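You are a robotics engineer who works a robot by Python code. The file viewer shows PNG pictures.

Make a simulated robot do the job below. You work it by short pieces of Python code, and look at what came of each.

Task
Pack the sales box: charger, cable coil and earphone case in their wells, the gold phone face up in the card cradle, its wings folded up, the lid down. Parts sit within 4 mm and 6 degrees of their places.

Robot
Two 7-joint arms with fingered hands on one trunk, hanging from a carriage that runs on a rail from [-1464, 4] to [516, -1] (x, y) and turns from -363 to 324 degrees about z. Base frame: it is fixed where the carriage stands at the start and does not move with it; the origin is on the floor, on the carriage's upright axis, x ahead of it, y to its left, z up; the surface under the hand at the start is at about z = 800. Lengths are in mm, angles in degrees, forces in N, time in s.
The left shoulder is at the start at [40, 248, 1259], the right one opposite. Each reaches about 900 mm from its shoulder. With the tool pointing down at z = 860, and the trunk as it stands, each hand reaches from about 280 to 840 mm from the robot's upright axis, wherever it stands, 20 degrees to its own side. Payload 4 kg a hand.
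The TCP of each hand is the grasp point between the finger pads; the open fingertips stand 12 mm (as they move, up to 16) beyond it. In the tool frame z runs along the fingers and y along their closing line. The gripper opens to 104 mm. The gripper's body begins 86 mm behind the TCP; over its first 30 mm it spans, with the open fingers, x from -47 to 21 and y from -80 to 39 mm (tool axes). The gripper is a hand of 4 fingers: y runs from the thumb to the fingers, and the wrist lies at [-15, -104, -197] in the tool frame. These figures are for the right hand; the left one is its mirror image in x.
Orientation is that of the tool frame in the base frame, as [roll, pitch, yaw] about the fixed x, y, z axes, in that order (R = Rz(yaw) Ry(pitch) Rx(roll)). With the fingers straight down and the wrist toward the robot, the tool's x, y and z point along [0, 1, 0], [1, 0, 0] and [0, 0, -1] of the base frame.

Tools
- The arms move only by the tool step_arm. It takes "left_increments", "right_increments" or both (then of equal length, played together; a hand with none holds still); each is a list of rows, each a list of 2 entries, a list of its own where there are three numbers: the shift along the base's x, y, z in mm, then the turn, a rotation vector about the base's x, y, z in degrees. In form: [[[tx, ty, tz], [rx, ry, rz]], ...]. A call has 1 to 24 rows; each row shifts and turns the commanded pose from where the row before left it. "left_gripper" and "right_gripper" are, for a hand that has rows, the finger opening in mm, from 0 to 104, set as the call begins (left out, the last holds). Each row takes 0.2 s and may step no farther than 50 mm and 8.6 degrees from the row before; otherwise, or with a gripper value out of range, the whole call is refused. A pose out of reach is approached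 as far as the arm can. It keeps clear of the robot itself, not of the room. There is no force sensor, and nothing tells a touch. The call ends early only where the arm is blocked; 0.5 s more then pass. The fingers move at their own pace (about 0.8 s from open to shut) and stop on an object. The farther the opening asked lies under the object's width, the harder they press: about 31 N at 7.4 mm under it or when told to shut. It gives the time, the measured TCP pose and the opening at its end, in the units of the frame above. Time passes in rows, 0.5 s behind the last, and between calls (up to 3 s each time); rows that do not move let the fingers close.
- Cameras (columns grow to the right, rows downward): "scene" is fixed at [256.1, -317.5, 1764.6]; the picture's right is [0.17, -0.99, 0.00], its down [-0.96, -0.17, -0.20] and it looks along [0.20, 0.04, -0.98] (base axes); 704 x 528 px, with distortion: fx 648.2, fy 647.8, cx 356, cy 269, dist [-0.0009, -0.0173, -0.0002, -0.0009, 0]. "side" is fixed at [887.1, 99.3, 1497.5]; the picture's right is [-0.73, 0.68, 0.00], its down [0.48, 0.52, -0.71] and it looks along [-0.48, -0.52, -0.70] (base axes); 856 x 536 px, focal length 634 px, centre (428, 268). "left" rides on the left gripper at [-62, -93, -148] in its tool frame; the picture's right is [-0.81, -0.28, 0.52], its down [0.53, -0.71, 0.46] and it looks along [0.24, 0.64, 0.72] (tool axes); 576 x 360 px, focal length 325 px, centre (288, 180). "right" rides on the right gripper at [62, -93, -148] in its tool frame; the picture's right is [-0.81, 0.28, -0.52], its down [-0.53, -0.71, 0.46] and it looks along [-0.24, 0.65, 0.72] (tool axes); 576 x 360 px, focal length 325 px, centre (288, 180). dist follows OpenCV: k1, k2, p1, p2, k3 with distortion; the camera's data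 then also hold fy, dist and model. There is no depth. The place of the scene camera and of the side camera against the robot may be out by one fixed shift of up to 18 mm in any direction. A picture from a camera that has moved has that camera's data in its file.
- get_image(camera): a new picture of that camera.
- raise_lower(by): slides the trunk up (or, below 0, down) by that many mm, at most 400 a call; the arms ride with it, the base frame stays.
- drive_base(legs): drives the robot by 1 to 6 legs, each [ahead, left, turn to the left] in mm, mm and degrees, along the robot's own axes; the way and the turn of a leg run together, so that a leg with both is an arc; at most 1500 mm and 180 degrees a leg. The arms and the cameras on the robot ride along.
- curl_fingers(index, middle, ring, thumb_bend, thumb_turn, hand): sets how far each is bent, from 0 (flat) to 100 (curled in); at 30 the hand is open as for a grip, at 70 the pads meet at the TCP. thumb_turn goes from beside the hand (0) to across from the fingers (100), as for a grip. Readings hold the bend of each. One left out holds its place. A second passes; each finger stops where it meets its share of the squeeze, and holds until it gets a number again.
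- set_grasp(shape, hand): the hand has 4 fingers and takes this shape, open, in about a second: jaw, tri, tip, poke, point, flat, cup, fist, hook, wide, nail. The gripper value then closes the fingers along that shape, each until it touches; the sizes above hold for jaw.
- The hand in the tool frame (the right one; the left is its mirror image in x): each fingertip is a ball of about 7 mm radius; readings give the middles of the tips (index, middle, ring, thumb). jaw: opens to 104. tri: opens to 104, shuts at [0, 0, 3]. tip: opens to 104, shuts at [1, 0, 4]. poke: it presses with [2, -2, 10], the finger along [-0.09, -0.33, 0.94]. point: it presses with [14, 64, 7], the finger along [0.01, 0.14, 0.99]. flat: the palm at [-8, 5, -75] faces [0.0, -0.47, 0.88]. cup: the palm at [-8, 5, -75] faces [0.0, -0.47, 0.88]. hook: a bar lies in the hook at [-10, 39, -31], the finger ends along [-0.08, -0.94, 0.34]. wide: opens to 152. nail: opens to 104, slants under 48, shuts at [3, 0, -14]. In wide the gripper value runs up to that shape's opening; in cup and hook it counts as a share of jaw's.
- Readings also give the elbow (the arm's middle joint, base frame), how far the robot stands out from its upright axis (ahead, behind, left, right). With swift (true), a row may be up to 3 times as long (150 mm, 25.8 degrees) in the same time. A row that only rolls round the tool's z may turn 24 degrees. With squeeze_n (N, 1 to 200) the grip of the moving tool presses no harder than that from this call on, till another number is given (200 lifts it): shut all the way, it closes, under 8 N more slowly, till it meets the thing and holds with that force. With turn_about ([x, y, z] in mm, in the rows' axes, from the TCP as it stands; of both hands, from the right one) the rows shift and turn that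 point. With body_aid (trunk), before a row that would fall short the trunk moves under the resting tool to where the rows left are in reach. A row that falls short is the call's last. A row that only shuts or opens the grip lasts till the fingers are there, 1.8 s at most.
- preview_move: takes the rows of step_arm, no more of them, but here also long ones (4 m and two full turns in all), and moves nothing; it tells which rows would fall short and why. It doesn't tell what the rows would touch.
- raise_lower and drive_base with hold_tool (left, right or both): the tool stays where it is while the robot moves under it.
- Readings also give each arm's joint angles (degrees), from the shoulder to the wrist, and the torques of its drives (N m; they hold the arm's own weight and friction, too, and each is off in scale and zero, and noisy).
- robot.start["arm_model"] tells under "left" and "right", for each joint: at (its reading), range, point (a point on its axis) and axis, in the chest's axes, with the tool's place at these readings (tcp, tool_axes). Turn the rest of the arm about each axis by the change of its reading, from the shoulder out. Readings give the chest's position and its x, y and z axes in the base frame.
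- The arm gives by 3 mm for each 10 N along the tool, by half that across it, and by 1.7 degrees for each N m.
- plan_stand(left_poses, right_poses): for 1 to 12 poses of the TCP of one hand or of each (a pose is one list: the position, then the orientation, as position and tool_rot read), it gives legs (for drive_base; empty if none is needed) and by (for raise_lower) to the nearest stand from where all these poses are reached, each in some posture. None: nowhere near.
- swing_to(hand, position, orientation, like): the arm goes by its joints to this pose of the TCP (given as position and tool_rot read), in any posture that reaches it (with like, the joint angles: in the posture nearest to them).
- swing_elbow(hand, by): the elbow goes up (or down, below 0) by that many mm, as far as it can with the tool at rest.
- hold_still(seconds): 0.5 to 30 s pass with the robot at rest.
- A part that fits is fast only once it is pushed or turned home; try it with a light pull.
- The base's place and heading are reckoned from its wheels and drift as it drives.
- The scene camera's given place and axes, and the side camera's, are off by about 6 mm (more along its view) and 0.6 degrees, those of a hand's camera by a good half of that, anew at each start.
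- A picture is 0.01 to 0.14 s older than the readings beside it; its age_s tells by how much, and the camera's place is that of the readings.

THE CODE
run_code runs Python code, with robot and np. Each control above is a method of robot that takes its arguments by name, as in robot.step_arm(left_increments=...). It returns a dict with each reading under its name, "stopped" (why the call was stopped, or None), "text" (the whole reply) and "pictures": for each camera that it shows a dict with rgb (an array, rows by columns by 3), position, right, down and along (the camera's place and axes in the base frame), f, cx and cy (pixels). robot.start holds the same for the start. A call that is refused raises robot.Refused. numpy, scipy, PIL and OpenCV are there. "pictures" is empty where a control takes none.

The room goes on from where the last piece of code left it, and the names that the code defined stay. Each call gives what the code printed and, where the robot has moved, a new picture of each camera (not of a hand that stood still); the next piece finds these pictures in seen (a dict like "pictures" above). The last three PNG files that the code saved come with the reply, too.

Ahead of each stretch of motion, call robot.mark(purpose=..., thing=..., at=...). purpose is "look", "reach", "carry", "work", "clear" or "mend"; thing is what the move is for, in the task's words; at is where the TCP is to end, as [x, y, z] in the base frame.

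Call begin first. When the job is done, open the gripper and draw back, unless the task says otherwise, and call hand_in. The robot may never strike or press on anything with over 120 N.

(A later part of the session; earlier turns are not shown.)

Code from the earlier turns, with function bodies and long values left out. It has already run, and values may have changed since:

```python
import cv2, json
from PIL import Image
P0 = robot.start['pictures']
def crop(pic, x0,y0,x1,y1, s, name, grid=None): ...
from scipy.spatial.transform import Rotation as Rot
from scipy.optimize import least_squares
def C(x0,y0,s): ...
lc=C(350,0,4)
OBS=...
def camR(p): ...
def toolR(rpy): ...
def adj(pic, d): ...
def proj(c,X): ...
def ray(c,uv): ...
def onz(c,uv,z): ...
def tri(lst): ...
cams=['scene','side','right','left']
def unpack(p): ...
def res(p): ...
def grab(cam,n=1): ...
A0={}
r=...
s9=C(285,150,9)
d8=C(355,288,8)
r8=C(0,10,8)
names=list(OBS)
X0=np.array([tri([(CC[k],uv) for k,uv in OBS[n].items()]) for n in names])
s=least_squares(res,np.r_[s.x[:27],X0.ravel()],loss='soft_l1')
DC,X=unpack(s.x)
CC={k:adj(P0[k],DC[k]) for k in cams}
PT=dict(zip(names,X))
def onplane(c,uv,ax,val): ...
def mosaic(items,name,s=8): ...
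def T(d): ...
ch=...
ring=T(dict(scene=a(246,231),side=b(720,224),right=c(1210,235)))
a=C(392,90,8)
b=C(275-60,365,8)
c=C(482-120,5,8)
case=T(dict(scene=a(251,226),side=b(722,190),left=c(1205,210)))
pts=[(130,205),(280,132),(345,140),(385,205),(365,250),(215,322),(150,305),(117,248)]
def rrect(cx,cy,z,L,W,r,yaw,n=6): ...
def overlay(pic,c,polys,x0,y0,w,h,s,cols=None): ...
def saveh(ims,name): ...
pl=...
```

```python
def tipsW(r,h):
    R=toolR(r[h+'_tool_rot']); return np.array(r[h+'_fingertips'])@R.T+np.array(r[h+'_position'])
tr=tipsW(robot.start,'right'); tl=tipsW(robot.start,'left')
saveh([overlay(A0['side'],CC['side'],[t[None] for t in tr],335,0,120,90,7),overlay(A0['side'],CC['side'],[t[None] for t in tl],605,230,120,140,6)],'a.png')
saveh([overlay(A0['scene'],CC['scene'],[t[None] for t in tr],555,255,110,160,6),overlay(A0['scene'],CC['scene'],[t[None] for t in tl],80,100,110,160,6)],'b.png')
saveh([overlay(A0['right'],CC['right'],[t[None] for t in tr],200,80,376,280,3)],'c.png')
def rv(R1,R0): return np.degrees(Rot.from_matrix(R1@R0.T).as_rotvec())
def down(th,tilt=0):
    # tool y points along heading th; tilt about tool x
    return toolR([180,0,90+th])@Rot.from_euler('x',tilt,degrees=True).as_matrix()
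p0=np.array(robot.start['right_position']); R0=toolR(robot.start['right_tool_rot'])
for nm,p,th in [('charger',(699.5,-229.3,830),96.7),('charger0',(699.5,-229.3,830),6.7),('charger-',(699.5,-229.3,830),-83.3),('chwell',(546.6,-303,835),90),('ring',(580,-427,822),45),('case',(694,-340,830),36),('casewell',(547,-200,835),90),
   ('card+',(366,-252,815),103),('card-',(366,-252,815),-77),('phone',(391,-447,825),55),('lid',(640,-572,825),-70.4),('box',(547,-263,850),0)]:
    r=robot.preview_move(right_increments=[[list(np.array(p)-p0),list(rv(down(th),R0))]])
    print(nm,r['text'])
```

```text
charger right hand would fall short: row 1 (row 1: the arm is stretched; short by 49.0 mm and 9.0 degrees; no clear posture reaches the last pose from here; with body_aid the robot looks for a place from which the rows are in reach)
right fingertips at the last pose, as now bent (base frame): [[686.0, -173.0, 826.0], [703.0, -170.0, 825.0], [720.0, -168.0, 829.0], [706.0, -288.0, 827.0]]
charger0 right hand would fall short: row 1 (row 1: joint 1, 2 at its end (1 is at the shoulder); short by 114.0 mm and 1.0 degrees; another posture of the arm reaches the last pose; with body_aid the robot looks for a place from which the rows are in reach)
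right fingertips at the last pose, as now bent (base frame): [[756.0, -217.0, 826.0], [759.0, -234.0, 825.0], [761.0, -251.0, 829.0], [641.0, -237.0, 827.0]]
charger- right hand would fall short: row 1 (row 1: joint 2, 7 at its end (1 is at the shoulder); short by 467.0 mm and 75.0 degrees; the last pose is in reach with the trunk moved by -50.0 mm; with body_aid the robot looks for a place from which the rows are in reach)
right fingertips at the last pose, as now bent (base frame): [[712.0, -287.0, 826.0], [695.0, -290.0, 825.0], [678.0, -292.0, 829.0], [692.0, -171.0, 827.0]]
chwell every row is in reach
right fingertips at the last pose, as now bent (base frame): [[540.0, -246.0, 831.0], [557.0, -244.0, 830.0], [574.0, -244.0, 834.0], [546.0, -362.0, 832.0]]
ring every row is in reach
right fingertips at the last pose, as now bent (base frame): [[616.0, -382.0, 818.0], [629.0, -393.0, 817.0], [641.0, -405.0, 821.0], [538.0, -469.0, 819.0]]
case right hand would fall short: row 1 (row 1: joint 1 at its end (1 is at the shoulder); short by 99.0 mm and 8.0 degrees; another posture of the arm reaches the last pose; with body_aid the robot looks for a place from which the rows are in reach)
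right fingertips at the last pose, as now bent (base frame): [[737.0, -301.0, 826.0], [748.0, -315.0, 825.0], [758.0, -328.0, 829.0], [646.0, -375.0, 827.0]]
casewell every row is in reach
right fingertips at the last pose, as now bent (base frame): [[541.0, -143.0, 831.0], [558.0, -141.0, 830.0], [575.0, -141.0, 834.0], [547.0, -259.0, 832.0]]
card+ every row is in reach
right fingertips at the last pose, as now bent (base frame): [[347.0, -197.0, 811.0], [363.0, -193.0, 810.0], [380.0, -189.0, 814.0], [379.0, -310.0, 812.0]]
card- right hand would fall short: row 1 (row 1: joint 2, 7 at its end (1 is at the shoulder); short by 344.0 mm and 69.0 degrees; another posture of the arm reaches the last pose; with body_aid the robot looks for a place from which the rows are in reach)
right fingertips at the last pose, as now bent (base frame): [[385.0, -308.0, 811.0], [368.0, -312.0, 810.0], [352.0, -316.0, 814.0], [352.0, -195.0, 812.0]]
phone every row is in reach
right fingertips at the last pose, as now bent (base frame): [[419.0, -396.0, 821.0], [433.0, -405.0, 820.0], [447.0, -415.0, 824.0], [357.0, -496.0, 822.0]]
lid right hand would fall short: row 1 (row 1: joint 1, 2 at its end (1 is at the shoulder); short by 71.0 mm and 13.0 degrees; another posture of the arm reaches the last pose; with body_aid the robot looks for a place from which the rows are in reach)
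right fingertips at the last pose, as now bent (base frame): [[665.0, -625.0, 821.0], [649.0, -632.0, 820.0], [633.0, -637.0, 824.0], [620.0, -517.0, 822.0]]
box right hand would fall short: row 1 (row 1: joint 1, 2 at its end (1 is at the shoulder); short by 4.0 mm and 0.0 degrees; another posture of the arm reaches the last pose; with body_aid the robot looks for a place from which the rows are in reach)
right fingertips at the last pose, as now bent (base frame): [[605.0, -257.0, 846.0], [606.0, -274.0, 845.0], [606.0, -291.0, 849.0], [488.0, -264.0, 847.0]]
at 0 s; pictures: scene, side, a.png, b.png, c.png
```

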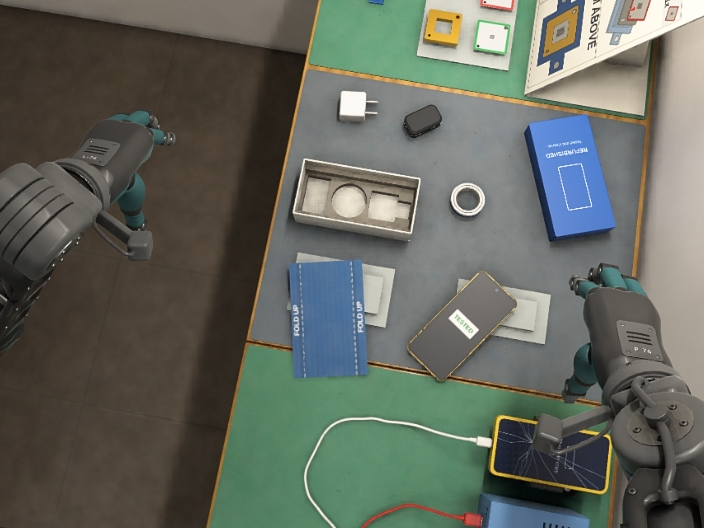

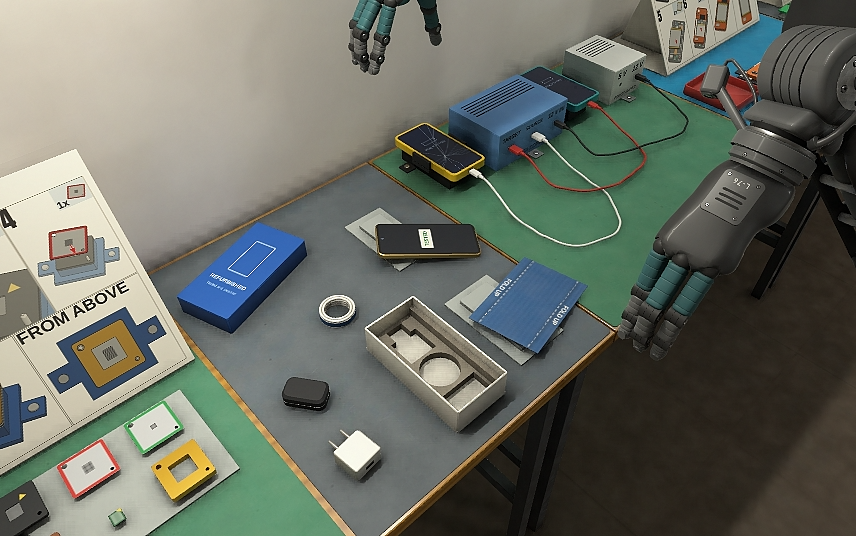

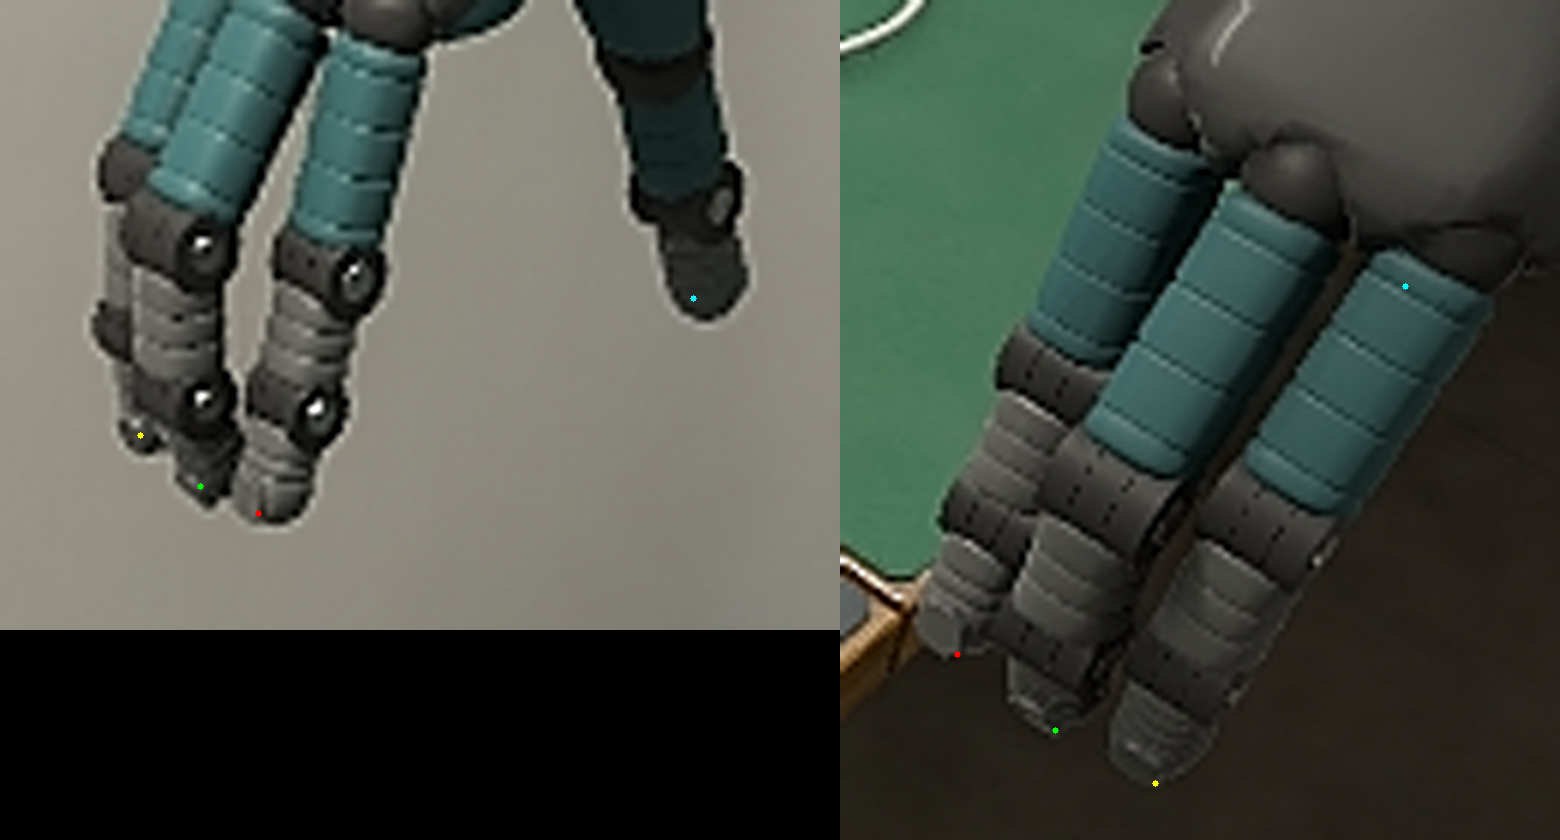

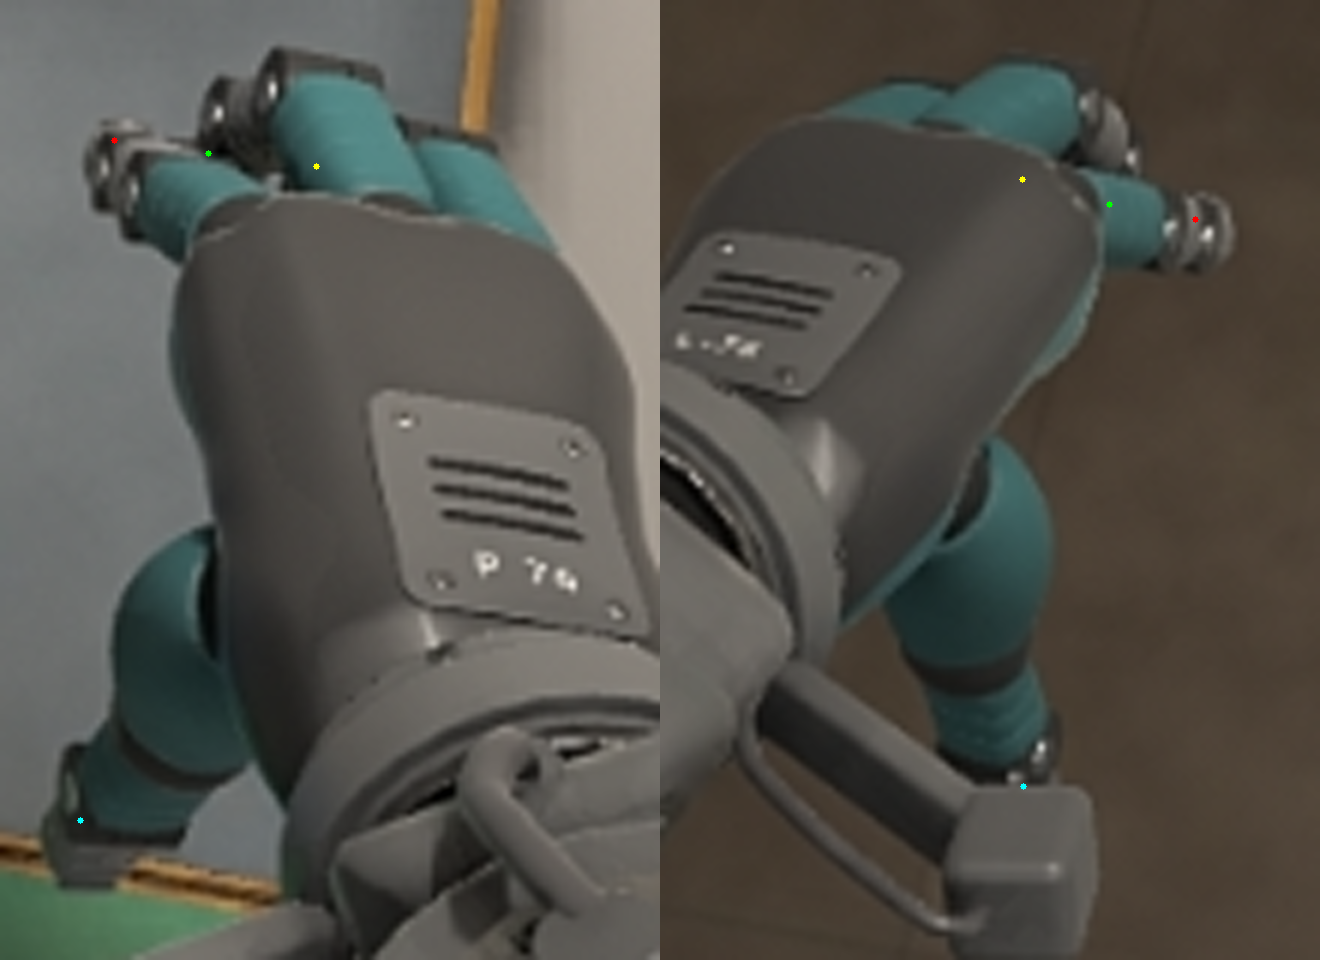

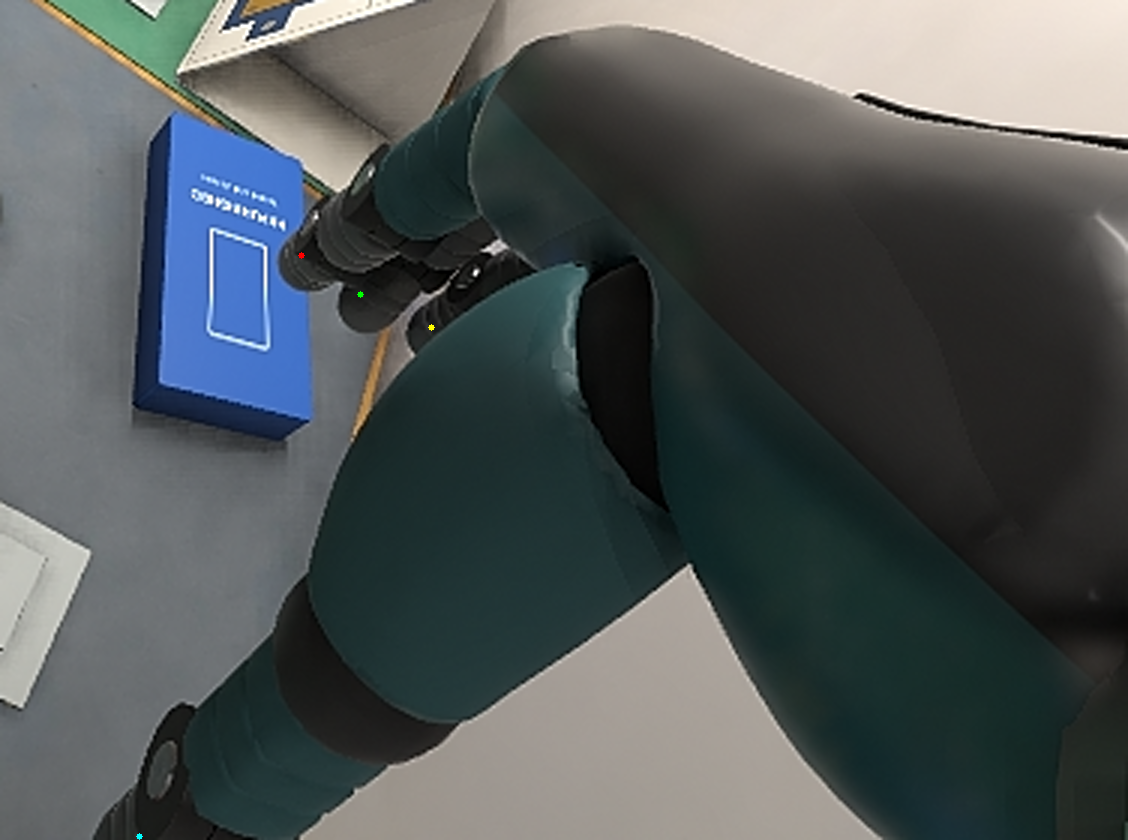

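```python
AM=robot.start['arm_model']
def fk(h,q,full=False):
    m=AM[h]; R=np.eye(3); t=np.zeros(3); pts=[]; axs=[]
    for i in range(7):
        a=np.array(m['axis'][i]); a=a/np.linalg.norm(a); p=np.array(m['point'][i])
        pts.append(R@p+t); axs.append(R@a)
        an=np.radians(q[i]-m['at'][i]); K=np.array([[0,-a[2],a[1]],[a[2],0,-a[0]],[-a[1],a[0],0]])
        Ri=np.eye(3)+np.sin(an)*K+(1-np.cos(an))*K@K
        t=R@(p-Ri@p)+t; R=R@Ri
    P=R@np.array(m['tcp'])+t; Rt=R@np.array(m['tool_axes']).T
    return (P,Rt,np.array(pts),np.array(axs)) if full else (P,Rt)
def ik(h,p,R,q0,iters=150,center=0.0):
    rg=np.array(AM[h]['range']); q=np.array(q0,float); mid=rg.mean(1); hw=(rg[:,1]-rg[:,0])/2
    for it in range(iters):
        P,Rt,pts,axs=fk(h,q,True)
        e=np.r_[p-P,200*Rot.from_matrix(R@Rt.T).as_rotvec()]
        J=np.vstack([np.cross(axs,P-pts).T,200*axs.T])
        Ji=J.T@np.linalg.inv(J@J.T+25*np.eye(6)); dq=Ji@e
        if center and it<iters-10:
            g=-((q-mid)/hw)**3*center; dq+=(np.eye(7)-Ji@J)@g
        dq=np.degrees(dq); dq*=min(1,12/max(1e-9,np.abs(dq).max()))
        q=np.clip(q+dq,rg[:,0],rg[:,1])
        if not center and np.linalg.norm(e)<0.05: break
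    return q,np.linalg.norm(e),np.min(np.minimum(q-rg[:,0],rg[:,1]-q))
print('table edges',[onz(CC['scene'],uv,806) for uv in [(650,125),(636,270),(303,67),(247,342),(523,96),(644,116)]])
print('sign top',tri([(CC['side'],(76,149)),(CC['right'],(420,58))]))
tasks=[('charger',(699.5,-229.3,830),96.7),('chargerx',(699.5,-229.3,830),6.7),('chwell',(546.6,-303,835),90),('ring',(580,-427,822),45),('case',(694,-340,830),36),('casewell',(547,-200,835),90),
   ('card+',(366,-252,815),103),('card-',(366,-252,815),-77),('phone',(391,-447,825),55),('lid',(640,-572,825),-70.4),('lid+',(640,-572,825),109.6),('box',(547,-263,850),0),('box180',(547,-263,850),180)]
def tochest(st,p,R):
    Rc=toolR([0,0,st[1]]); return Rc.T@(np.array(p)-[st[0],0,st[2]]),Rc.T@R
for st in [(0,0,1259),(120,0,1259),(100,-20,1259)]:
    print(st)
    for nm,p,th in tasks:
        pc,Rc=tochest(st,p,down(th)); out=[]
        for q0 in ([30,40,0,70,0,0,0],AM['right']['at']):
            q,e,m=ik('right',pc,Rc,q0,80,0.3)
            el=toolR([0,0,st[1]])@fk('right',q,True)[2][3]+[st[0],0,st[2]]
            out.append(f"{q.round(0).astype(int).tolist()} e{e:.0f} m{m:.0f} el{el.round(0).astype(int).tolist()}")
        print('  ',nm,' | '.join(out))
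```

```text
table edges [array([ 756.4, -694.1,  806. ]), array([ 519.3, -692.7,  806. ]), array([ 758.3, -137.5,  806. ]), array([ 312.3, -140.6,  806. ]), array([ 770.1, -490.9,  806. ]), array([ 769.9, -683.5,  806. ])]
sign top [ 767.3 -644.1 1067.7]
(0, 0, 1259)
   charger [74, 16, -111, 19, -30, 73, 72] e47 m17 el[345, -310, 1162] | [-66, 147, 28, 41, 10, 65, 62] e345 m0 el[307, -413, 1348]
   chargerx [45, 27, -47, 65, 35, -52, 22] e0 m50 el[267, -376, 1064] | [-66, 147, 31, 74, 60, -15, 82] e213 m0 el[307, -412, 1349]
   chwell [58, 51, -75, 70, -66, 66, 94] e0 m49 el[235, -482, 1144] | [-66, 147, 16, 72, 13, 48, 55] e115 m0 el[305, -418, 1345]
   ring [27, 48, -24, 68, 82, -61, -55] e0 m54 el[169, -480, 1069] | [-66, 138, 11, 71, 33, 31, 67] e117 m0 el[276, -461, 1331]
   case [47, 30, -33, 47, 68, -56, -44] e0 m45 el[270, -395, 1081] | [-66, 147, 19, 59, 28, 25, 91] e212 m0 el[305, -417, 1345]
   casewell [60, 45, -80, 76, -71, 58, 106] e0 m57 el[261, -455, 1139] | [-66, 147, 26, 79, 7, 38, 66] e132 m0 el[307, -414, 1347]
   card+ [35, 68, -65, 107, -78, 58, 99] e0 m37 el[136, -538, 1144] | [-66, 135, 16, 107, -9, 28, 56] e30 m0 el[268, -471, 1328]
   card- [-14, -4, -14, 120, -46, -102, 77] e0 m13 el[-11, -217, 939] | [-66, 147, 33, 123, 65, -78, 172] e119 m0 el[307, -411, 1350]
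   phone [-45, 104, -3, 100, -19, 26, 80] e0 m21 el[115, -564, 1291] | [12, 89, -49, 100, -51, 33, 102] e0 m44 el[65, -573, 1237]
   lid [41, 15, 18, 48, -30, -67, 53] e0 m38 el[267, -340, 1044] | [-66, 147, 13, 59, 95, -38, 107] e194 m0 el[304, -419, 1344]
   lid+ [71, 41, -96, 17, -44, 91, 44] e114 m15 el[290, -438, 1171] | [-66, 147, 33, 2, 13, 115, 31] e549 m0 el[308, -411, 1350]
   box [23, 48, -40, 106, 26, -63, 44] e0 m38 el[152, -477, 1056] | [-66, 142, 25, 106, 28, -32, 114] e36 m0 el[294, -436, 1341]
   box180 [75, 23, -100, 46, -75, 103, 22] e0 m12 el[338, -349, 1173] | [-66, 147, 33, 61, -35, 83, 15] e209 m0 el[307, -411, 1350]
(120, 0, 1259)
   charger [62, 38, -79, 59, -67, 68, 91] e0 m47 el[404, -425, 1136] | [-66, 147, 25, 68, 7, 50, 61] e182 m0 el[426, -414, 1347]
   chargerx [28, 41, -44, 97, 28, -59, 35] e0 m47 el[301, -447, 1043] | [-66, 147, 26, 98, 27, -26, 114] e92 m0 el[427, -414, 1347]
   chwell [41, 69, -66, 99, -71, 57, 101] e0 m45 el[262, -542, 1161] | [-66, 131, 16, 99, -5, 33, 61] e5 m0 el[373, -487, 1321]
   ring [-3, 68, -16, 95, 94, -46, -49] e0 m49 el[183, -546, 1129] | [-61, 120, 6, 95, 19, 18, 63] e0 m5 el[318, -528, 1311]
   case [27, 52, -36, 85, 72, -50, -25] e0 m59 el[278, -493, 1079] | [-66, 139, 17, 86, 41, 11, 67] e68 m0 el[402, -454, 1334]
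   casewell [28, 55, -49, 104, 88, -63, -61] e0 m40 el[274, -500, 1087] | [-66, 142, 21, 104, 1, 22, 65] e36 m0 el[411, -439, 1340]
   card+ [-63, 122, 6, 126, -34, 17, 69] e0 m3 el[331, -521, 1312] | [13, 82, -56, 126, -84, 46, 101] e0 m18 el[192, -566, 1194]
   card- [-37, 1, -19, 136, -48, -98, 85] e0 m8 el[-13, -242, 983] | [-66, 147, 35, 140, 58, -95, 172] e177 m0 el[428, -410, 1351]
   phone [-43, 35, 36, 114, -97, 74, 108] e0 m23 el[4, -451, 1057] | [5, 107, -64, 114, -7, 21, 58] e0 m30 el[168, -567, 1327]
   lid [15, 17, 19, 84, -17, -79, 49] e0 m36 el[266, -352, 969] | [-66, 133, 13, 85, 64, -43, 128] e47 m0 el[377, -483, 1323]
   lid+ [65, 43, -80, 14, -65, 99, 37] e33 m12 el[396, -447, 1155] | [60, 43, -52, 18, -90, 103, 40] e35 m12 el[388, -454, 1150]
   box [4, 62, -35, 128, 19, -63, 58] e0 m16 el[196, -527, 1093] | [-66, 129, 21, 128, 14, -47, 117] e9 m0 el[366, -493, 1319]
   box180 [74, 45, -100, 86, -76, 96, 41] e0 m19 el[400, -455, 1183] | [74, 45, -100, 86, -76, 96, 41] e0 m19 el[400, -455, 1183]
(100, -20, 1259)
   charger [72, -8, -111, 8, -35, 79, 70] e37 m6 el[359, -278, 1151] | [-66, 147, 41, 58, -5, 55, 67] e378 m0 el[250, -489, 1353]
   chargerx [49, 14, -62, 69, 34, -54, 23] e0 m37 el[270, -384, 1058] | [-66, 147, 43, 87, 45, -24, 87] e298 m0 el[250, -488, 1354]
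   chwell [63, 36, -83, 73, -70, 67, 96] e0 m48 el[233, -488, 1134] | [-66, 147, 33, 80, -6, 44, 65] e174 m0 el[248, -491, 1350]
   ring [38, 37, -42, 71, 79, -63, -55] e0 m52 el[168, -478, 1060] | [-66, 147, 23, 76, 21, 27, 72] e152 m0 el[246, -495, 1346]
   case [51, 18, -48, 53, 69, -56, -42] e0 m41 el[269, -407, 1075] | [-66, 147, 32, 70, 11, 18, 97] e263 m0 el[248, -492, 1349]
   casewell [64, 29, -88, 79, -74, 59, 108] e0 m52 el[262, -462, 1131] | [-66, 147, 39, 88, -12, 34, 77] e208 m0 el[250, -489, 1352]
   card+ [45, 54, -77, 109, -85, 65, 101] e0 m35 el[118, -531, 1112] | [-66, 147, 25, 110, -17, 27, 61] e81 m0 el[247, -494, 1347]
   card- [-19, -2, -31, 122, -49, -98, 75] e0 m17 el[-16, -194, 945] | [-66, 147, 43, 130, 58, -88, 172] e202 m0 el[250, -488, 1354]
   phone [12, 67, -34, 101, 97, -56, -65] e0 m43 el[5, -539, 1123] | [-65, 127, 12, 101, 3, 24, 61] e0 m1 el[150, -553, 1317]
   lid [42, 14, -22, 53, -8, -73, 63] e0 m37 el[249, -393, 1044] | [-66, 147, 29, 67, 77, -44, 113] e229 m0 el[247, -493, 1348]
   lid+ [73, 17, -100, 7, -47, 96, 39] e106 m5 el[316, -412, 1162] | [-66, 147, 23, 24, 1, 91, 31] e441 m0 el[246, -494, 1347]
   box [30, 36, -54, 109, 23, -66, 38] e0 m35 el[141, -461, 1029] | [-66, 147, 37, 111, 27, -37, 108] e122 m0 el[249, -490, 1351]
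   box180 [98, -23, 147, 60, 32, 83, -15] e160 m0 el[378, -247, 1275] | [-66, 147, 31, 79, 143, -69, 172] e231 m0 el[248, -492, 1349]
at 0 s; pictures: none, as the robot has not moved
```

```python
st=(90,0,1259)
pc,Rc=tochest(st,(699.5,-229.3,900),down(96.7))
for q0 in ([40,45,-40,70,100,-65,-80],[62,38,-79,59,-67,68,91]):
    q,e,m=ik('right',pc,Rc,q0,120,0.3); print(q,e,m)
    qs=np.array(AM['right']['at'])
    for t in np.linspace(0,1,11):
        P,Rt,pts,_=fk('right',qs+(q-qs)*t,True); o=np.array([90,0,1259])
        print(round(t,1),'tcp',P+o,'z',Rt[:,2].round(2).tolist(),'el',pts[3]+o,'wr',pts[5]+o)
# continuation through the job
for q0 in ([40,45,-40,70,100,-65,-80],[62,38,-79,59,-67,68,91]):
    q=np.array(q0,float); last=(np.array([699.5,-229.3,900]),96.7)
    for nm,p,th in [t for t in tasks if t[0] in('charger','chwell','ring','case','casewell')]+[('card-',(366,-252,815),-77),('box',(547,-263,850),0),('phone',(391,-447,825),55),('box',(547,-263,850),0),('lid',(640,-572,825),-70.4),('box',(547,-263,850),0)]:
        for t in np.linspace(0,1,8)[1:]:
            pc,Rc=tochest(st,last[0]*(1-t)+t*np.array(p),down(last[1]*(1-t)+t*th)); q,e,m=ik('right',pc,Rc,q,25,0.2)
        last=(np.array(p,float),th); print(nm,q.round(0),round(e,1),round(m))
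```

```text
[ 56.   31.5 -49.6  57.   91.9 -85.1 -83.2] 4.1086660271299e-13 29.88460744627254
0.0 tcp [ 451.4 -523.6 1090.1] z [0.0, 0.0, -1.0] el [  93.8 -446.5 1515.2] wr [ 346.9 -538.9 1287.3]
0.1 tcp [ 515.3 -569.9 1099.2] z [0.23, -0.12, -0.97] el [  87.4 -494.  1468.9] wr [ 368.1 -566.3 1267.6]
0.2 tcp [ 561.3 -619.3 1098.2] z [0.35, -0.26, -0.9] el [  90.9 -531.6 1415.4] wr [ 393.6 -587.2 1242.7]
0.3 tcp [ 591.7 -660.5 1078.8] z [0.35, -0.39, -0.85] el [ 104.9 -557.8 1358.1] wr [ 424.3 -599.4 1214. ]
0.4 tcp [ 612.4 -681.2 1040. ] z [0.25, -0.47, -0.85] el [ 129.2 -571.6 1300.7] wr [ 460.7 -601.  1183.5]
0.5 tcp [ 629.9 -671.8  988.7] z [0.12, -0.48, -0.87] el [ 162.7 -572.4 1246.6] wr [ 502.7 -590.3 1153.7]
0.6 tcp [ 648.1 -628.8  936.7] z [-0.01, -0.45, -0.89] el [ 203.5 -560.1 1199. ] wr [ 548.9 -566.1 1127.2]
0.7 tcp [ 667.6 -555.4  895.9] z [-0.09, -0.4, -0.91] el [ 248.9 -535.4 1160.5] wr [ 597.5 -527.7 1106.5]
0.8 tcp [ 685.7 -458.7  874.3] z [-0.1, -0.32, -0.94] el [ 295.8 -499.1 1133.1] wr [ 645.6 -475.2 1093.8]
0.9 tcp [ 698.  -347.3  875.7] z [-0.06, -0.2, -0.98] el [ 340.8 -452.7 1117.5] wr [ 689.9 -409.2 1090.5]
1.0 tcp [ 699.5 -229.3  900. ] z [0.0, 0.0, -1.0] el [ 380.4 -398.2 1113.9] wr [ 726.5 -331.3 1097.2]
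[ 69.9  37.  -80.1  56.9 -64.5  73.7  93.9] 1.4715836880443695e-13 41.32580531964969
0.0 tcp [ 451.4 -523.6 1090.1] z [0.0, 0.0, -1.0] el [  93.8 -446.5 1515.2] wr [ 346.9 -538.9 1287.3]
0.1 tcp [ 466.7 -534.7 1074. ] z [0.05, 0.07, -1.0] el [  80.6 -492.7 1468.9] wr [ 355.6 -575.4 1263.8]
0.2 tcp [ 483.4 -538.2 1048.5] z [0.07, 0.14, -0.99] el [  79.5 -529.6 1415.6] wr [ 371.1 -602.8 1230.9]
0.3 tcp [ 503.5 -531.1 1016.4] z [0.08, 0.19, -0.98] el [  91.2 -556.  1359.4] wr [ 395.6 -618.2 1192. ]
0.4 tcp [ 528.  -512.1  981.6] z [0.08, 0.23, -0.97] el [ 115.8 -570.8 1304.3] wr [ 430.1 -619.6 1151.6]
0.5 tcp [ 556.3 -481.1  948. ] z [0.06, 0.25, -0.97] el [ 151.6 -573.5 1254.3] wr [ 474.  -605.7 1114.5]
0.6 tcp [ 586.9 -439.5  919.5] z [0.03, 0.26, -0.97] el [ 196.4 -564.1 1213. ] wr [ 525.1 -576.4 1085.3]
0.7 tcp [ 618.  -390.2  899. ] z [0.0, 0.24, -0.97] el [ 246.7 -542.9 1182.8] wr [ 580.1 -532.4 1067.5]
0.8 tcp [ 647.9 -336.5  888.3] z [-0.02, 0.18, -0.98] el [ 298.8 -510.9 1165.3] wr [ 634.8 -475.4 1063.2]
0.9 tcp [ 675.2 -281.9  888.4] z [-0.02, 0.11, -0.99] el [ 348.7 -469.1 1160.8] wr [ 685.  -407.5 1073.3]
1.0 tcp [ 699.5 -229.3  900. ] z [0.0, 0.0, -1.0] el [ 392.4 -419.3 1168.7] wr [ 726.6 -331.3 1097.2]
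charger [ 52.  26. -46.  47.  87. -82. -92.] 0.0 33
chwell [ 24.  57. -38.  92.  96. -71. -77.] 0.0 44
ring [  4.  60. -16.  89.  88. -53. -50.] 0.0 55
case [ 29.  45. -32.  78.  69. -54. -29.] 0.0 61
casewell [ 29.  50. -45.  98.  87. -67. -63.] 0.0 46
card- [ -30.    4.  -19.  132.  -44. -103.   85.] 0.0 12
box [ -0.  49. -24. 123.  19. -67.  43.] 0.0 21
phone [ 48. 101. -95. 111. 138. -27. -91.] 0.0 26
box [ 19.  64. -49. 123.  22. -61.  61.] 0.0 21
lid [ 26.  54. -33.  77.  21. -77.  85.] 0.0 38
box [ 16.  63. -45. 123.  22. -62.  59.] 0.0 21
charger [ 64.  31. -78.  47. -66.  72.  86.] 0.0 43
chwell [ 47.  65. -71.  92. -69.  59. 100.] 0.0 52
ring [ 37.  75. -64.  89. -70.  36. 126.] 0.0 46
case [ 48.  56. -65.  78. -95.  40. 155.] 0.0 17
casewell [ 48.  57. -72.  98. -81.  55. 116.] 0.0 46
card- [ -66.  -23.  -28.  144. -164.   26.  172.] 379.5 0
box [  -9.    1.    5.  124. -164.   77.  172.] 59.1 0
phone [-40.  41.  31. 111. -96.  71. 111.] 0.0 26
box [  -9.    1.    5.  124. -164.   77.  172.] 59.1 0
lid [  34.  -18.   55.  104. -164.   61.  172.] 299.3 0
box [  -9.    1.    5.  124. -164.   77.  172.] 59.1 0
at 0 s; pictures: none, as the robot has not moved
```

```python
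qs=np.array(AM['right']['at']); o=np.array([90,0,1259])
for p,th in [((600,-330,980),0),((600,-330,980),20),((620,-280,960),30)]:
  for q0 in ([30,55,-50,115,25,-70,35],[45,70,-75,110,25,-50,55]):
    pc,Rc=tochest(st,p,down(th))
    q,e,m=ik('right',pc,Rc,q0,120,0.0); print(p,th,q,round(e,2),m)
    L=[]
    for t in np.linspace(0,1,21):
        P,Rt,pts,_=fk('right',qs+(q-qs)*t,True)
        tips=np.array([[6,59,3],[-28,60,0],[0,-60,2],[62,-93,-148]])@Rt.T+P+o
        L.append([tips[:,1].min(),tips[:,2].min(),tips[:,0].max(),pts[3][1],pts[5][1]]+list(P+o))
    L=np.array(L); print('  min tip y',L[:,0].min(),'min z',L[:,1].min(),'max x',L[:,2].max(),'el',L[:,3].min(),'wr',L[:,4].min(), L[::5,5:].round(0).tolist())
```

```text
(600, -330, 980) 0 [ 27.7  71.3 -34.8 121.1  47.7 -66.   45. ] 0.05 22.9275440857639
  min tip y -551.552 min z 976.9999924177766 max x 671.8506488431492 el -573.3468133791424 wr -538.9 [[451.0, -524.0, 1090.0], [540.0, -503.0, 1070.0], [594.0, -477.0, 1044.0], [613.0, -423.0, 1007.0], [600.0, -330.0, 980.0]]
(600, -330, 980) 0 [ 55.8  77.6 -66.7 121.1  50.5 -59.2  51.6] 0.0 22.928074998000426
  min tip y -566.6841814569711 min z 975.6352524069366 max x 661.7529945747034 el -573.917723838502 wr -541.9110530074202 [[451.0, -524.0, 1090.0], [517.0, -531.0, 1074.0], [564.0, -512.0, 1039.0], [596.0, -442.0, 998.0], [600.0, -330.0, 980.0]]
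(600, -330, 980) 20 [ 30.5  75.3 -37.7 116.8  64.7 -54.5  18.6] 0.0 27.243158067433654
  min tip y -551.552 min z 976.9999757119949 max x 671.2810339790042 el -573.3843985618798 wr -538.9 [[451.0, -524.0, 1090.0], [536.0, -512.0, 1075.0], [588.0, -492.0, 1047.0], [608.0, -435.0, 1005.0], [600.0, -330.0, 980.0]]
(600, -330, 980) 20 [ 58.5  79.8 -69.2 116.8  67.3 -48.2  22.2] 0.0 27.24350642467445
  min tip y -571.2609319624207 min z 975.194544952654 max x 666.2887621562179 el -573.8273032957356 wr -546.595606836501 [[451.0, -524.0, 1090.0], [514.0, -538.0, 1078.0], [559.0, -524.0, 1041.0], [592.0, -451.0, 997.0], [600.0, -330.0, 980.0]]
(620, -280, 960) 30 [ 35.5  65.  -42.4 111.8  64.8 -57.    8.4] 0.0 32.20465615674931
  min tip y -551.552 min z 956.2948476885801 max x 692.2155815786043 el -573.4956706460314 wr -539.3073854022211 [[451.0, -524.0, 1090.0], [541.0, -518.0, 1069.0], [599.0, -494.0, 1030.0], [625.0, -415.0, 980.0], [620.0, -280.0, 960.0]]
(620, -280, 960) 30 [ 60.2  71.1 -72.  111.8  69.4 -47.6  13.4] 0.01 32.2048785443062
  min tip y -571.2452920995502 min z 952.7159702590398 max x 687.8071147585141 el -573.9056813607473 wr -550.4817709331153 [[451.0, -524.0, 1090.0], [518.0, -539.0, 1069.0], [571.0, -517.0, 1021.0], [611.0, -424.0, 972.0], [620.0, -280.0, 960.0]]
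at 0 s; pictures: none, as the robot has not moved
```

```python
FR=[]  # frames: readings + pictures
def show(r,h='right'):
    print('t',r['time_s'],'stopped',r['stopped'],'pos',r[h+'_position'],'rot',r[h+'_tool_rot'],'open',r[h+'_opening'],'bend',r[h+'_bend'])
    print('  tips',r[h+'_fingertips'],'q',r[h+'_joint angles'],'elb',r[h+'_elbow'],'chest',r['chest position'],r['robot x, y, heading'])
    print('  tq',r[h+'_joint torques'])
def snap(r,which=('right','side','scene','left'),n=2):
    F=dict(r={k:v for k,v in r.items() if k!='pictures'},pic={k:grab(k,n)[0] for k in which}); FR.append(F); print('frame',len(FR)-1); return F
FR.append(dict(r=robot.start,pic=A0))
robot.mark(purpose='reach',thing='charger',at=[699.5,-229.3,826])
r=robot.drive_base(legs=[[90,0,0]]); show(r); show(r,'left')
r=robot.set_grasp(shape='tri',hand='right'); show(r)
snap(r)
r=robot.swing_to(hand='right',position=[600,-330,980],orientation=[180,0,110],like=[30.5,75.3,-37.7,116.8,64.7,-54.5,18.6]); show(r)
snap(r); LAST=r
```

```text
t 1.4 stopped None pos [452.4, -523.5, 1089.6] rot [179.9, -0.1, 89.9] open 103.7 bend [30.0, 30.0, 30.0, 30.0, 97.0]
  tips [[6.6, 58.6, 3.4], [-10.2, 59.3, 4.1], [-27.8, 59.4, 0.1], [-0.2, -59.4, 1.9]] q [12.5, 146.6, -49.3, 125.8, -2.9, 13.7, 125.8] elb [97.4, -444.7, 1516.5] chest [89.7, 1.0, 1259.8] [87.4, 0.5, -0.2]
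  tq [4.26, 11.23, 4.4, -4.57, 0.1, -0.32, 0.06]
t 1.4 stopped None pos [548.4, -39.0, 1049.0] rot [179.9, 0.0, 90.0] open 103.8 bend [30.0, 30.0, 30.0, 30.0, 97.0]
  tips [[-6.1, 58.2, 3.1], [11.7, 58.8, 4.1], [28.1, 59.5, 0.4], [-0.8, -59.1, 2.1]] q [28.3, -9.6, -41.8, 115.1, -14.2, -114.3, 35.1] elb [299.4, 175.6, 992.7] chest [89.7, 1.0, 1259.8] [87.4, 0.5, -0.2]
  tq [11.88, -4.97, 1.05, 6.14, -0.44, 0.39, -0.03]
t 2.3 stopped None pos [452.3, -523.4, 1089.3] rot [-180.0, -0.2, 89.9] open 102.2 bend [31.0, 30.0, 92.0, 30.0, 97.0]
  tips [[8.5, 57.2, 2.4], [-9.3, 58.6, 4.0], [-24.8, -7.1, -50.4], [-0.2, -59.4, 1.9]] q [12.5, 146.6, -49.3, 125.8, -2.9, 13.7, 125.8] elb [97.4, -444.7, 1516.5] chest [89.7, 1.0, 1259.8] [87.9, 0.5, -0.2]
  tq [4.61, 11.95, 4.32, -4.77, 0.11, -0.32, 0.03]
frame 1
t 5.5 stopped None pos [600.6, -328.9, 980.1] rot [-179.9, 0.0, 109.9] open 102.2 bend [31.0, 30.0, 95.0, 30.0, 97.0]
  tips [[8.5, 57.2, 2.4], [-9.3, 58.6, 4.0], [-24.8, -7.1, -55.2], [0.3, -60.2, 2.0]] q [29.6, 74.8, -36.9, 116.6, 64.3, -54.8, 18.6] elb [205.7, -558.7, 1183.1] chest [91.0, 0.5, 1260.0] [87.9, 0.6, -0.2]
  tq [11.66, 9.69, 8.41, 2.55, -0.26, 0.53, 0.07]
frame 2
at 6 s; pictures: scene, right, left, side
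```

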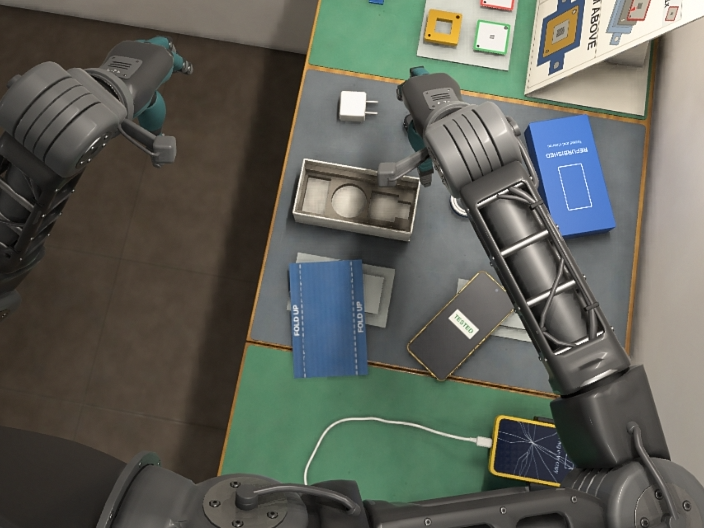

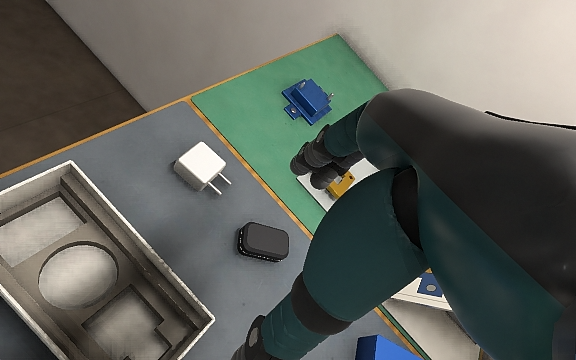

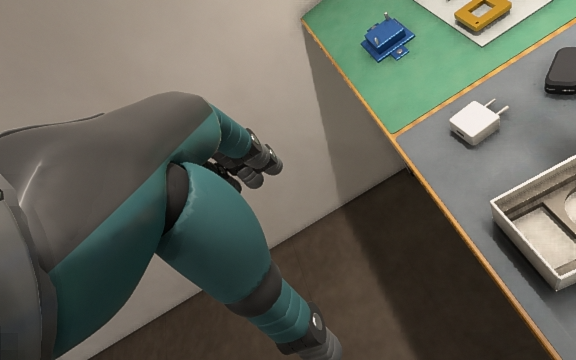

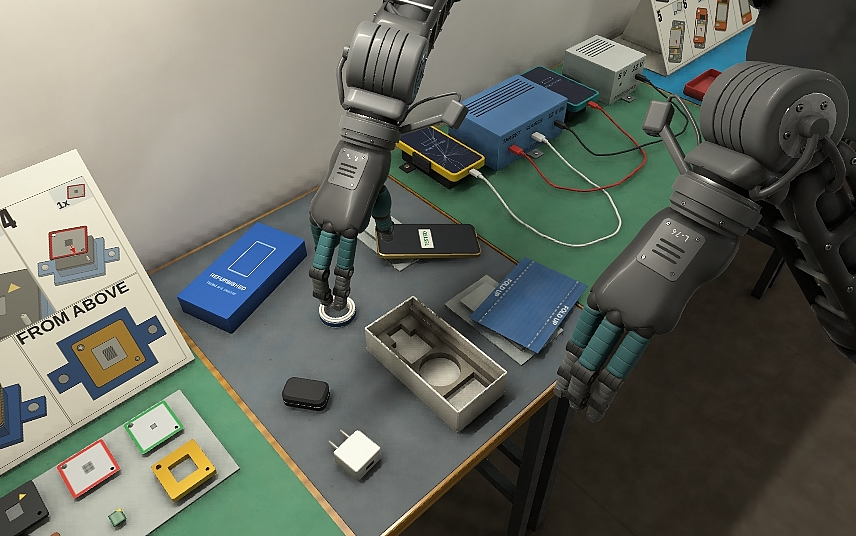

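```python
from scipy.spatial.transform import Slerp
from scipy.interpolate import PchipInterpolator
CMD=dict(p=np.array([600.,-330,980]),R=down(20))
def path_rows(wps,vmax=32,wmax=7.5,ease=(True,True),minrows=2):
    # wps: list of (position, rotation matrix); smooth path from the commanded pose
    Ps=[CMD['p']]+[np.array(w[0],float) for w in wps]; Rs=[CMD['R']]+[w[1] for w in wps]
    d=[max(np.linalg.norm(Ps[i+1]-Ps[i])/vmax,np.linalg.norm(rv(Rs[i+1],Rs[i]))/wmax,1e-3) for i in range(len(wps))]
    s=np.r_[0,np.cumsum(d)]; fp=PchipInterpolator(s,np.array(Ps)); sl=Slerp(s,Rot.from_matrix(np.array(Rs)))
    n=max(minrows,int(np.ceil(s[-1]+0.8*ease[0]+0.8*ease[1])))
    while True:
        w=np.ones(n)
        if n>=3:
            if ease[0]: w[0]*=0.5
            if ease[1]: w[-1]*=0.35
            if ease[1] and n>=5: w[-2]*=0.75
        t=np.clip(np.r_[0,np.cumsum(w)]/w.sum()*s[-1],0,s[-1])
        P=fp(t); R=sl(t).as_matrix()
        rows=[[list(map(float,P[i+1]-P[i])),list(map(float,rv(R[i+1],R[i])))] for i in range(n)]
        if max(np.linalg.norm(x[0]) for x in rows)<49 and max(np.linalg.norm(x[1]) for x in rows)<8.5: return rows,P,R
        n+=1
def go(wps,grip=None,sq=None,pre=0,post=0,check=True,**kw):
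    global LAST
    rows,P,R=path_rows(wps,**kw); Z=[[0,0,0],[0,0,0]]
    rows=[Z]*pre+rows+[Z]*post
    if check and len(rows)<=24:
        t=robot.preview_move(right_increments=rows)['text']
        if 'every row is in reach' not in t: print('PREVIEW',t); raise RuntimeError('not in reach')
    for i in range(0,len(rows),24):
        a=dict(right_increments=rows[i:i+24])
        if grip is not None: a['right_gripper']=grip
        if sq is not None: a['squeeze_n']=sq
        r=robot.step_arm(**a); LAST=r
        if r['stopped']: print('STOPPED',r['text']); raise RuntimeError('stopped')
    CMD['p']=P[-1]; CMD['R']=R[-1]
    print('rows',len(rows),'cmd',CMD['p'],'err',np.array(r['right_position'])-CMD['p'],rv(toolR(r['right_tool_rot']),CMD['R']).round(2).tolist()); show(r)
    return r
def grip(w,sq=None,n=1):
    global LAST
    a=dict(right_increments=[[[0,0,0],[0,0,0]]]*n,right_gripper=w)
    if sq is not None: a['squeeze_n']=sq
    r=robot.step_arm(**a); LAST=r; show(r); print('  err',np.array(r['right_position'])-CMD['p']); return r
r=go([((699.5,-229.3,878),down(96.7))],grip=56)
F=snap(r)
print(r['text'])
```

```text
rows 12 cmd [ 699.5 -229.3  878. ] err [-0.6 -0.1  1.5] [-0.1, -0.01, 0.1]
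t 8.3 stopped None pos [698.9, -229.4, 879.5] rot [-179.9, 0.0, -173.2] open 55.3 bend [49.0, 48.0, 95.0, 49.0, 100.0]
  tips [[8.6, 34.8, 3.8], [-9.0, 35.1, 3.8], [-24.8, -7.1, -55.2], [-0.4, -36.1, 3.3]] q [54.5, 30.0, -48.9, 54.4, 90.4, -84.1, -85.5] elb [378.5, -392.1, 1108.6] chest [91.1, 0.6, 1260.0] [87.9, 0.5, -0.2]
  tq [20.15, 4.1, 5.72, 5.02, 0.51, 0.07, 0.1]
frame 3
time_s: 8.3
left_position: [548.3, -38.9, 1048.7]
left_tool_rot: [179.9, 0.0, 90.0]
left_opening: 103.8
left_shape: jaw
left_bend: [30.0, 30.0, 30.0, 30.0, 97.0]
left_fingertips: [[-6.1, 58.2, 3.1], [11.7, 58.8, 4.1], [28.1, 59.5, 0.4], [-0.8, -59.1, 2.1]]
left_joint angles: [28.2, -9.5, -41.9, 115.1, -14.2, -114.1, 35.2]
left_joint torques: [11.19, -5.45, 1.25, 6.32, -0.42, 0.42, 0.0]
left_elbow: [301.0, 175.4, 989.2]
right_position: [698.9, -229.4, 879.5]
right_tool_rot: [-179.9, 0.0, -173.2]
right_opening: 55.3
right_shape: tri
right_bend: [49.0, 48.0, 95.0, 49.0, 100.0]
right_fingertips: [[8.6, 34.8, 3.8], [-9.0, 35.1, 3.8], [-24.8, -7.1, -55.2], [-0.4, -36.1, 3.3]]
right_joint angles: [54.5, 30.0, -48.9, 54.4, 90.4, -84.1, -85.5]
right_joint torques: [20.15, 4.1, 5.72, 5.02, 0.51, 0.07, 0.1]
right_elbow: [378.5, -392.1, 1108.6]
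right joints allow a turn about the tool's z of: [240.0, -30.0]
trunk travel left (down, up): [-381.0, 382.0]
robot x, y, heading: [87.9, 0.5, -0.2]
stands out: [683.0, 94.0, 313.0, 469.0]
chest position: [91.1, 0.6, 1260.0]
chest axes: [[1.0, 0.0, 0.0], [0.0, 1.0, 0.0], [0.0, 0.0, 1.0]]
at 8 s; pictures: scene, right, side
```

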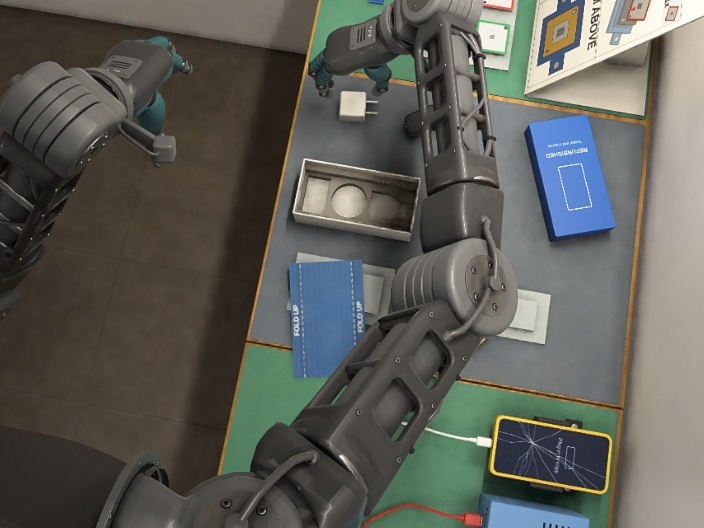

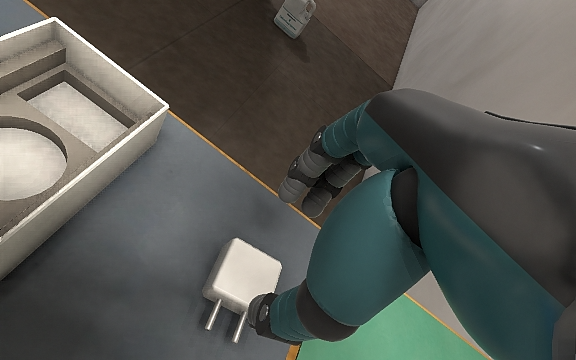

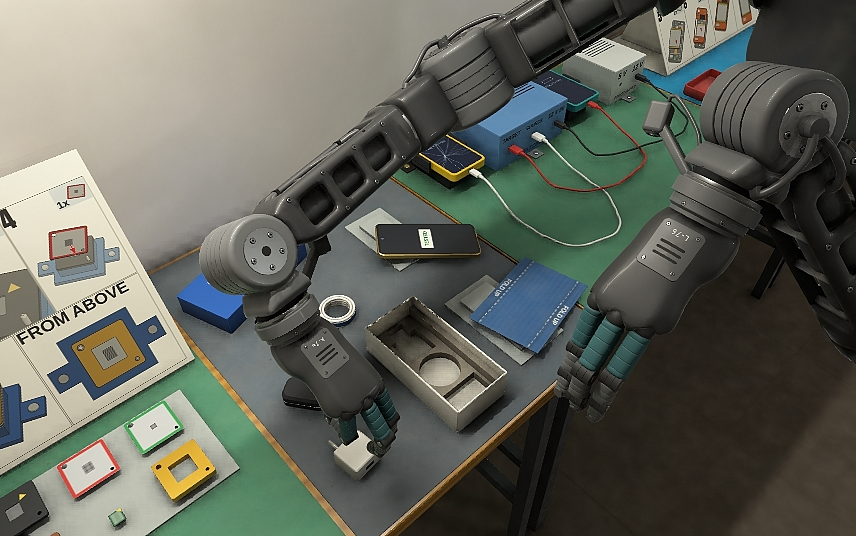

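```python
crop(FR[1]['pic']['right'],0,30,400,360,3,'a.png',20)
crop(FR[2]['pic']['right'],0,80,320,360,4,'b.png',20)
crop(FR[3]['pic']['right'],0,0,380,360,3,'c.png',20)
```

```text
at 8 s; pictures: a.png, b.png, c.png
```

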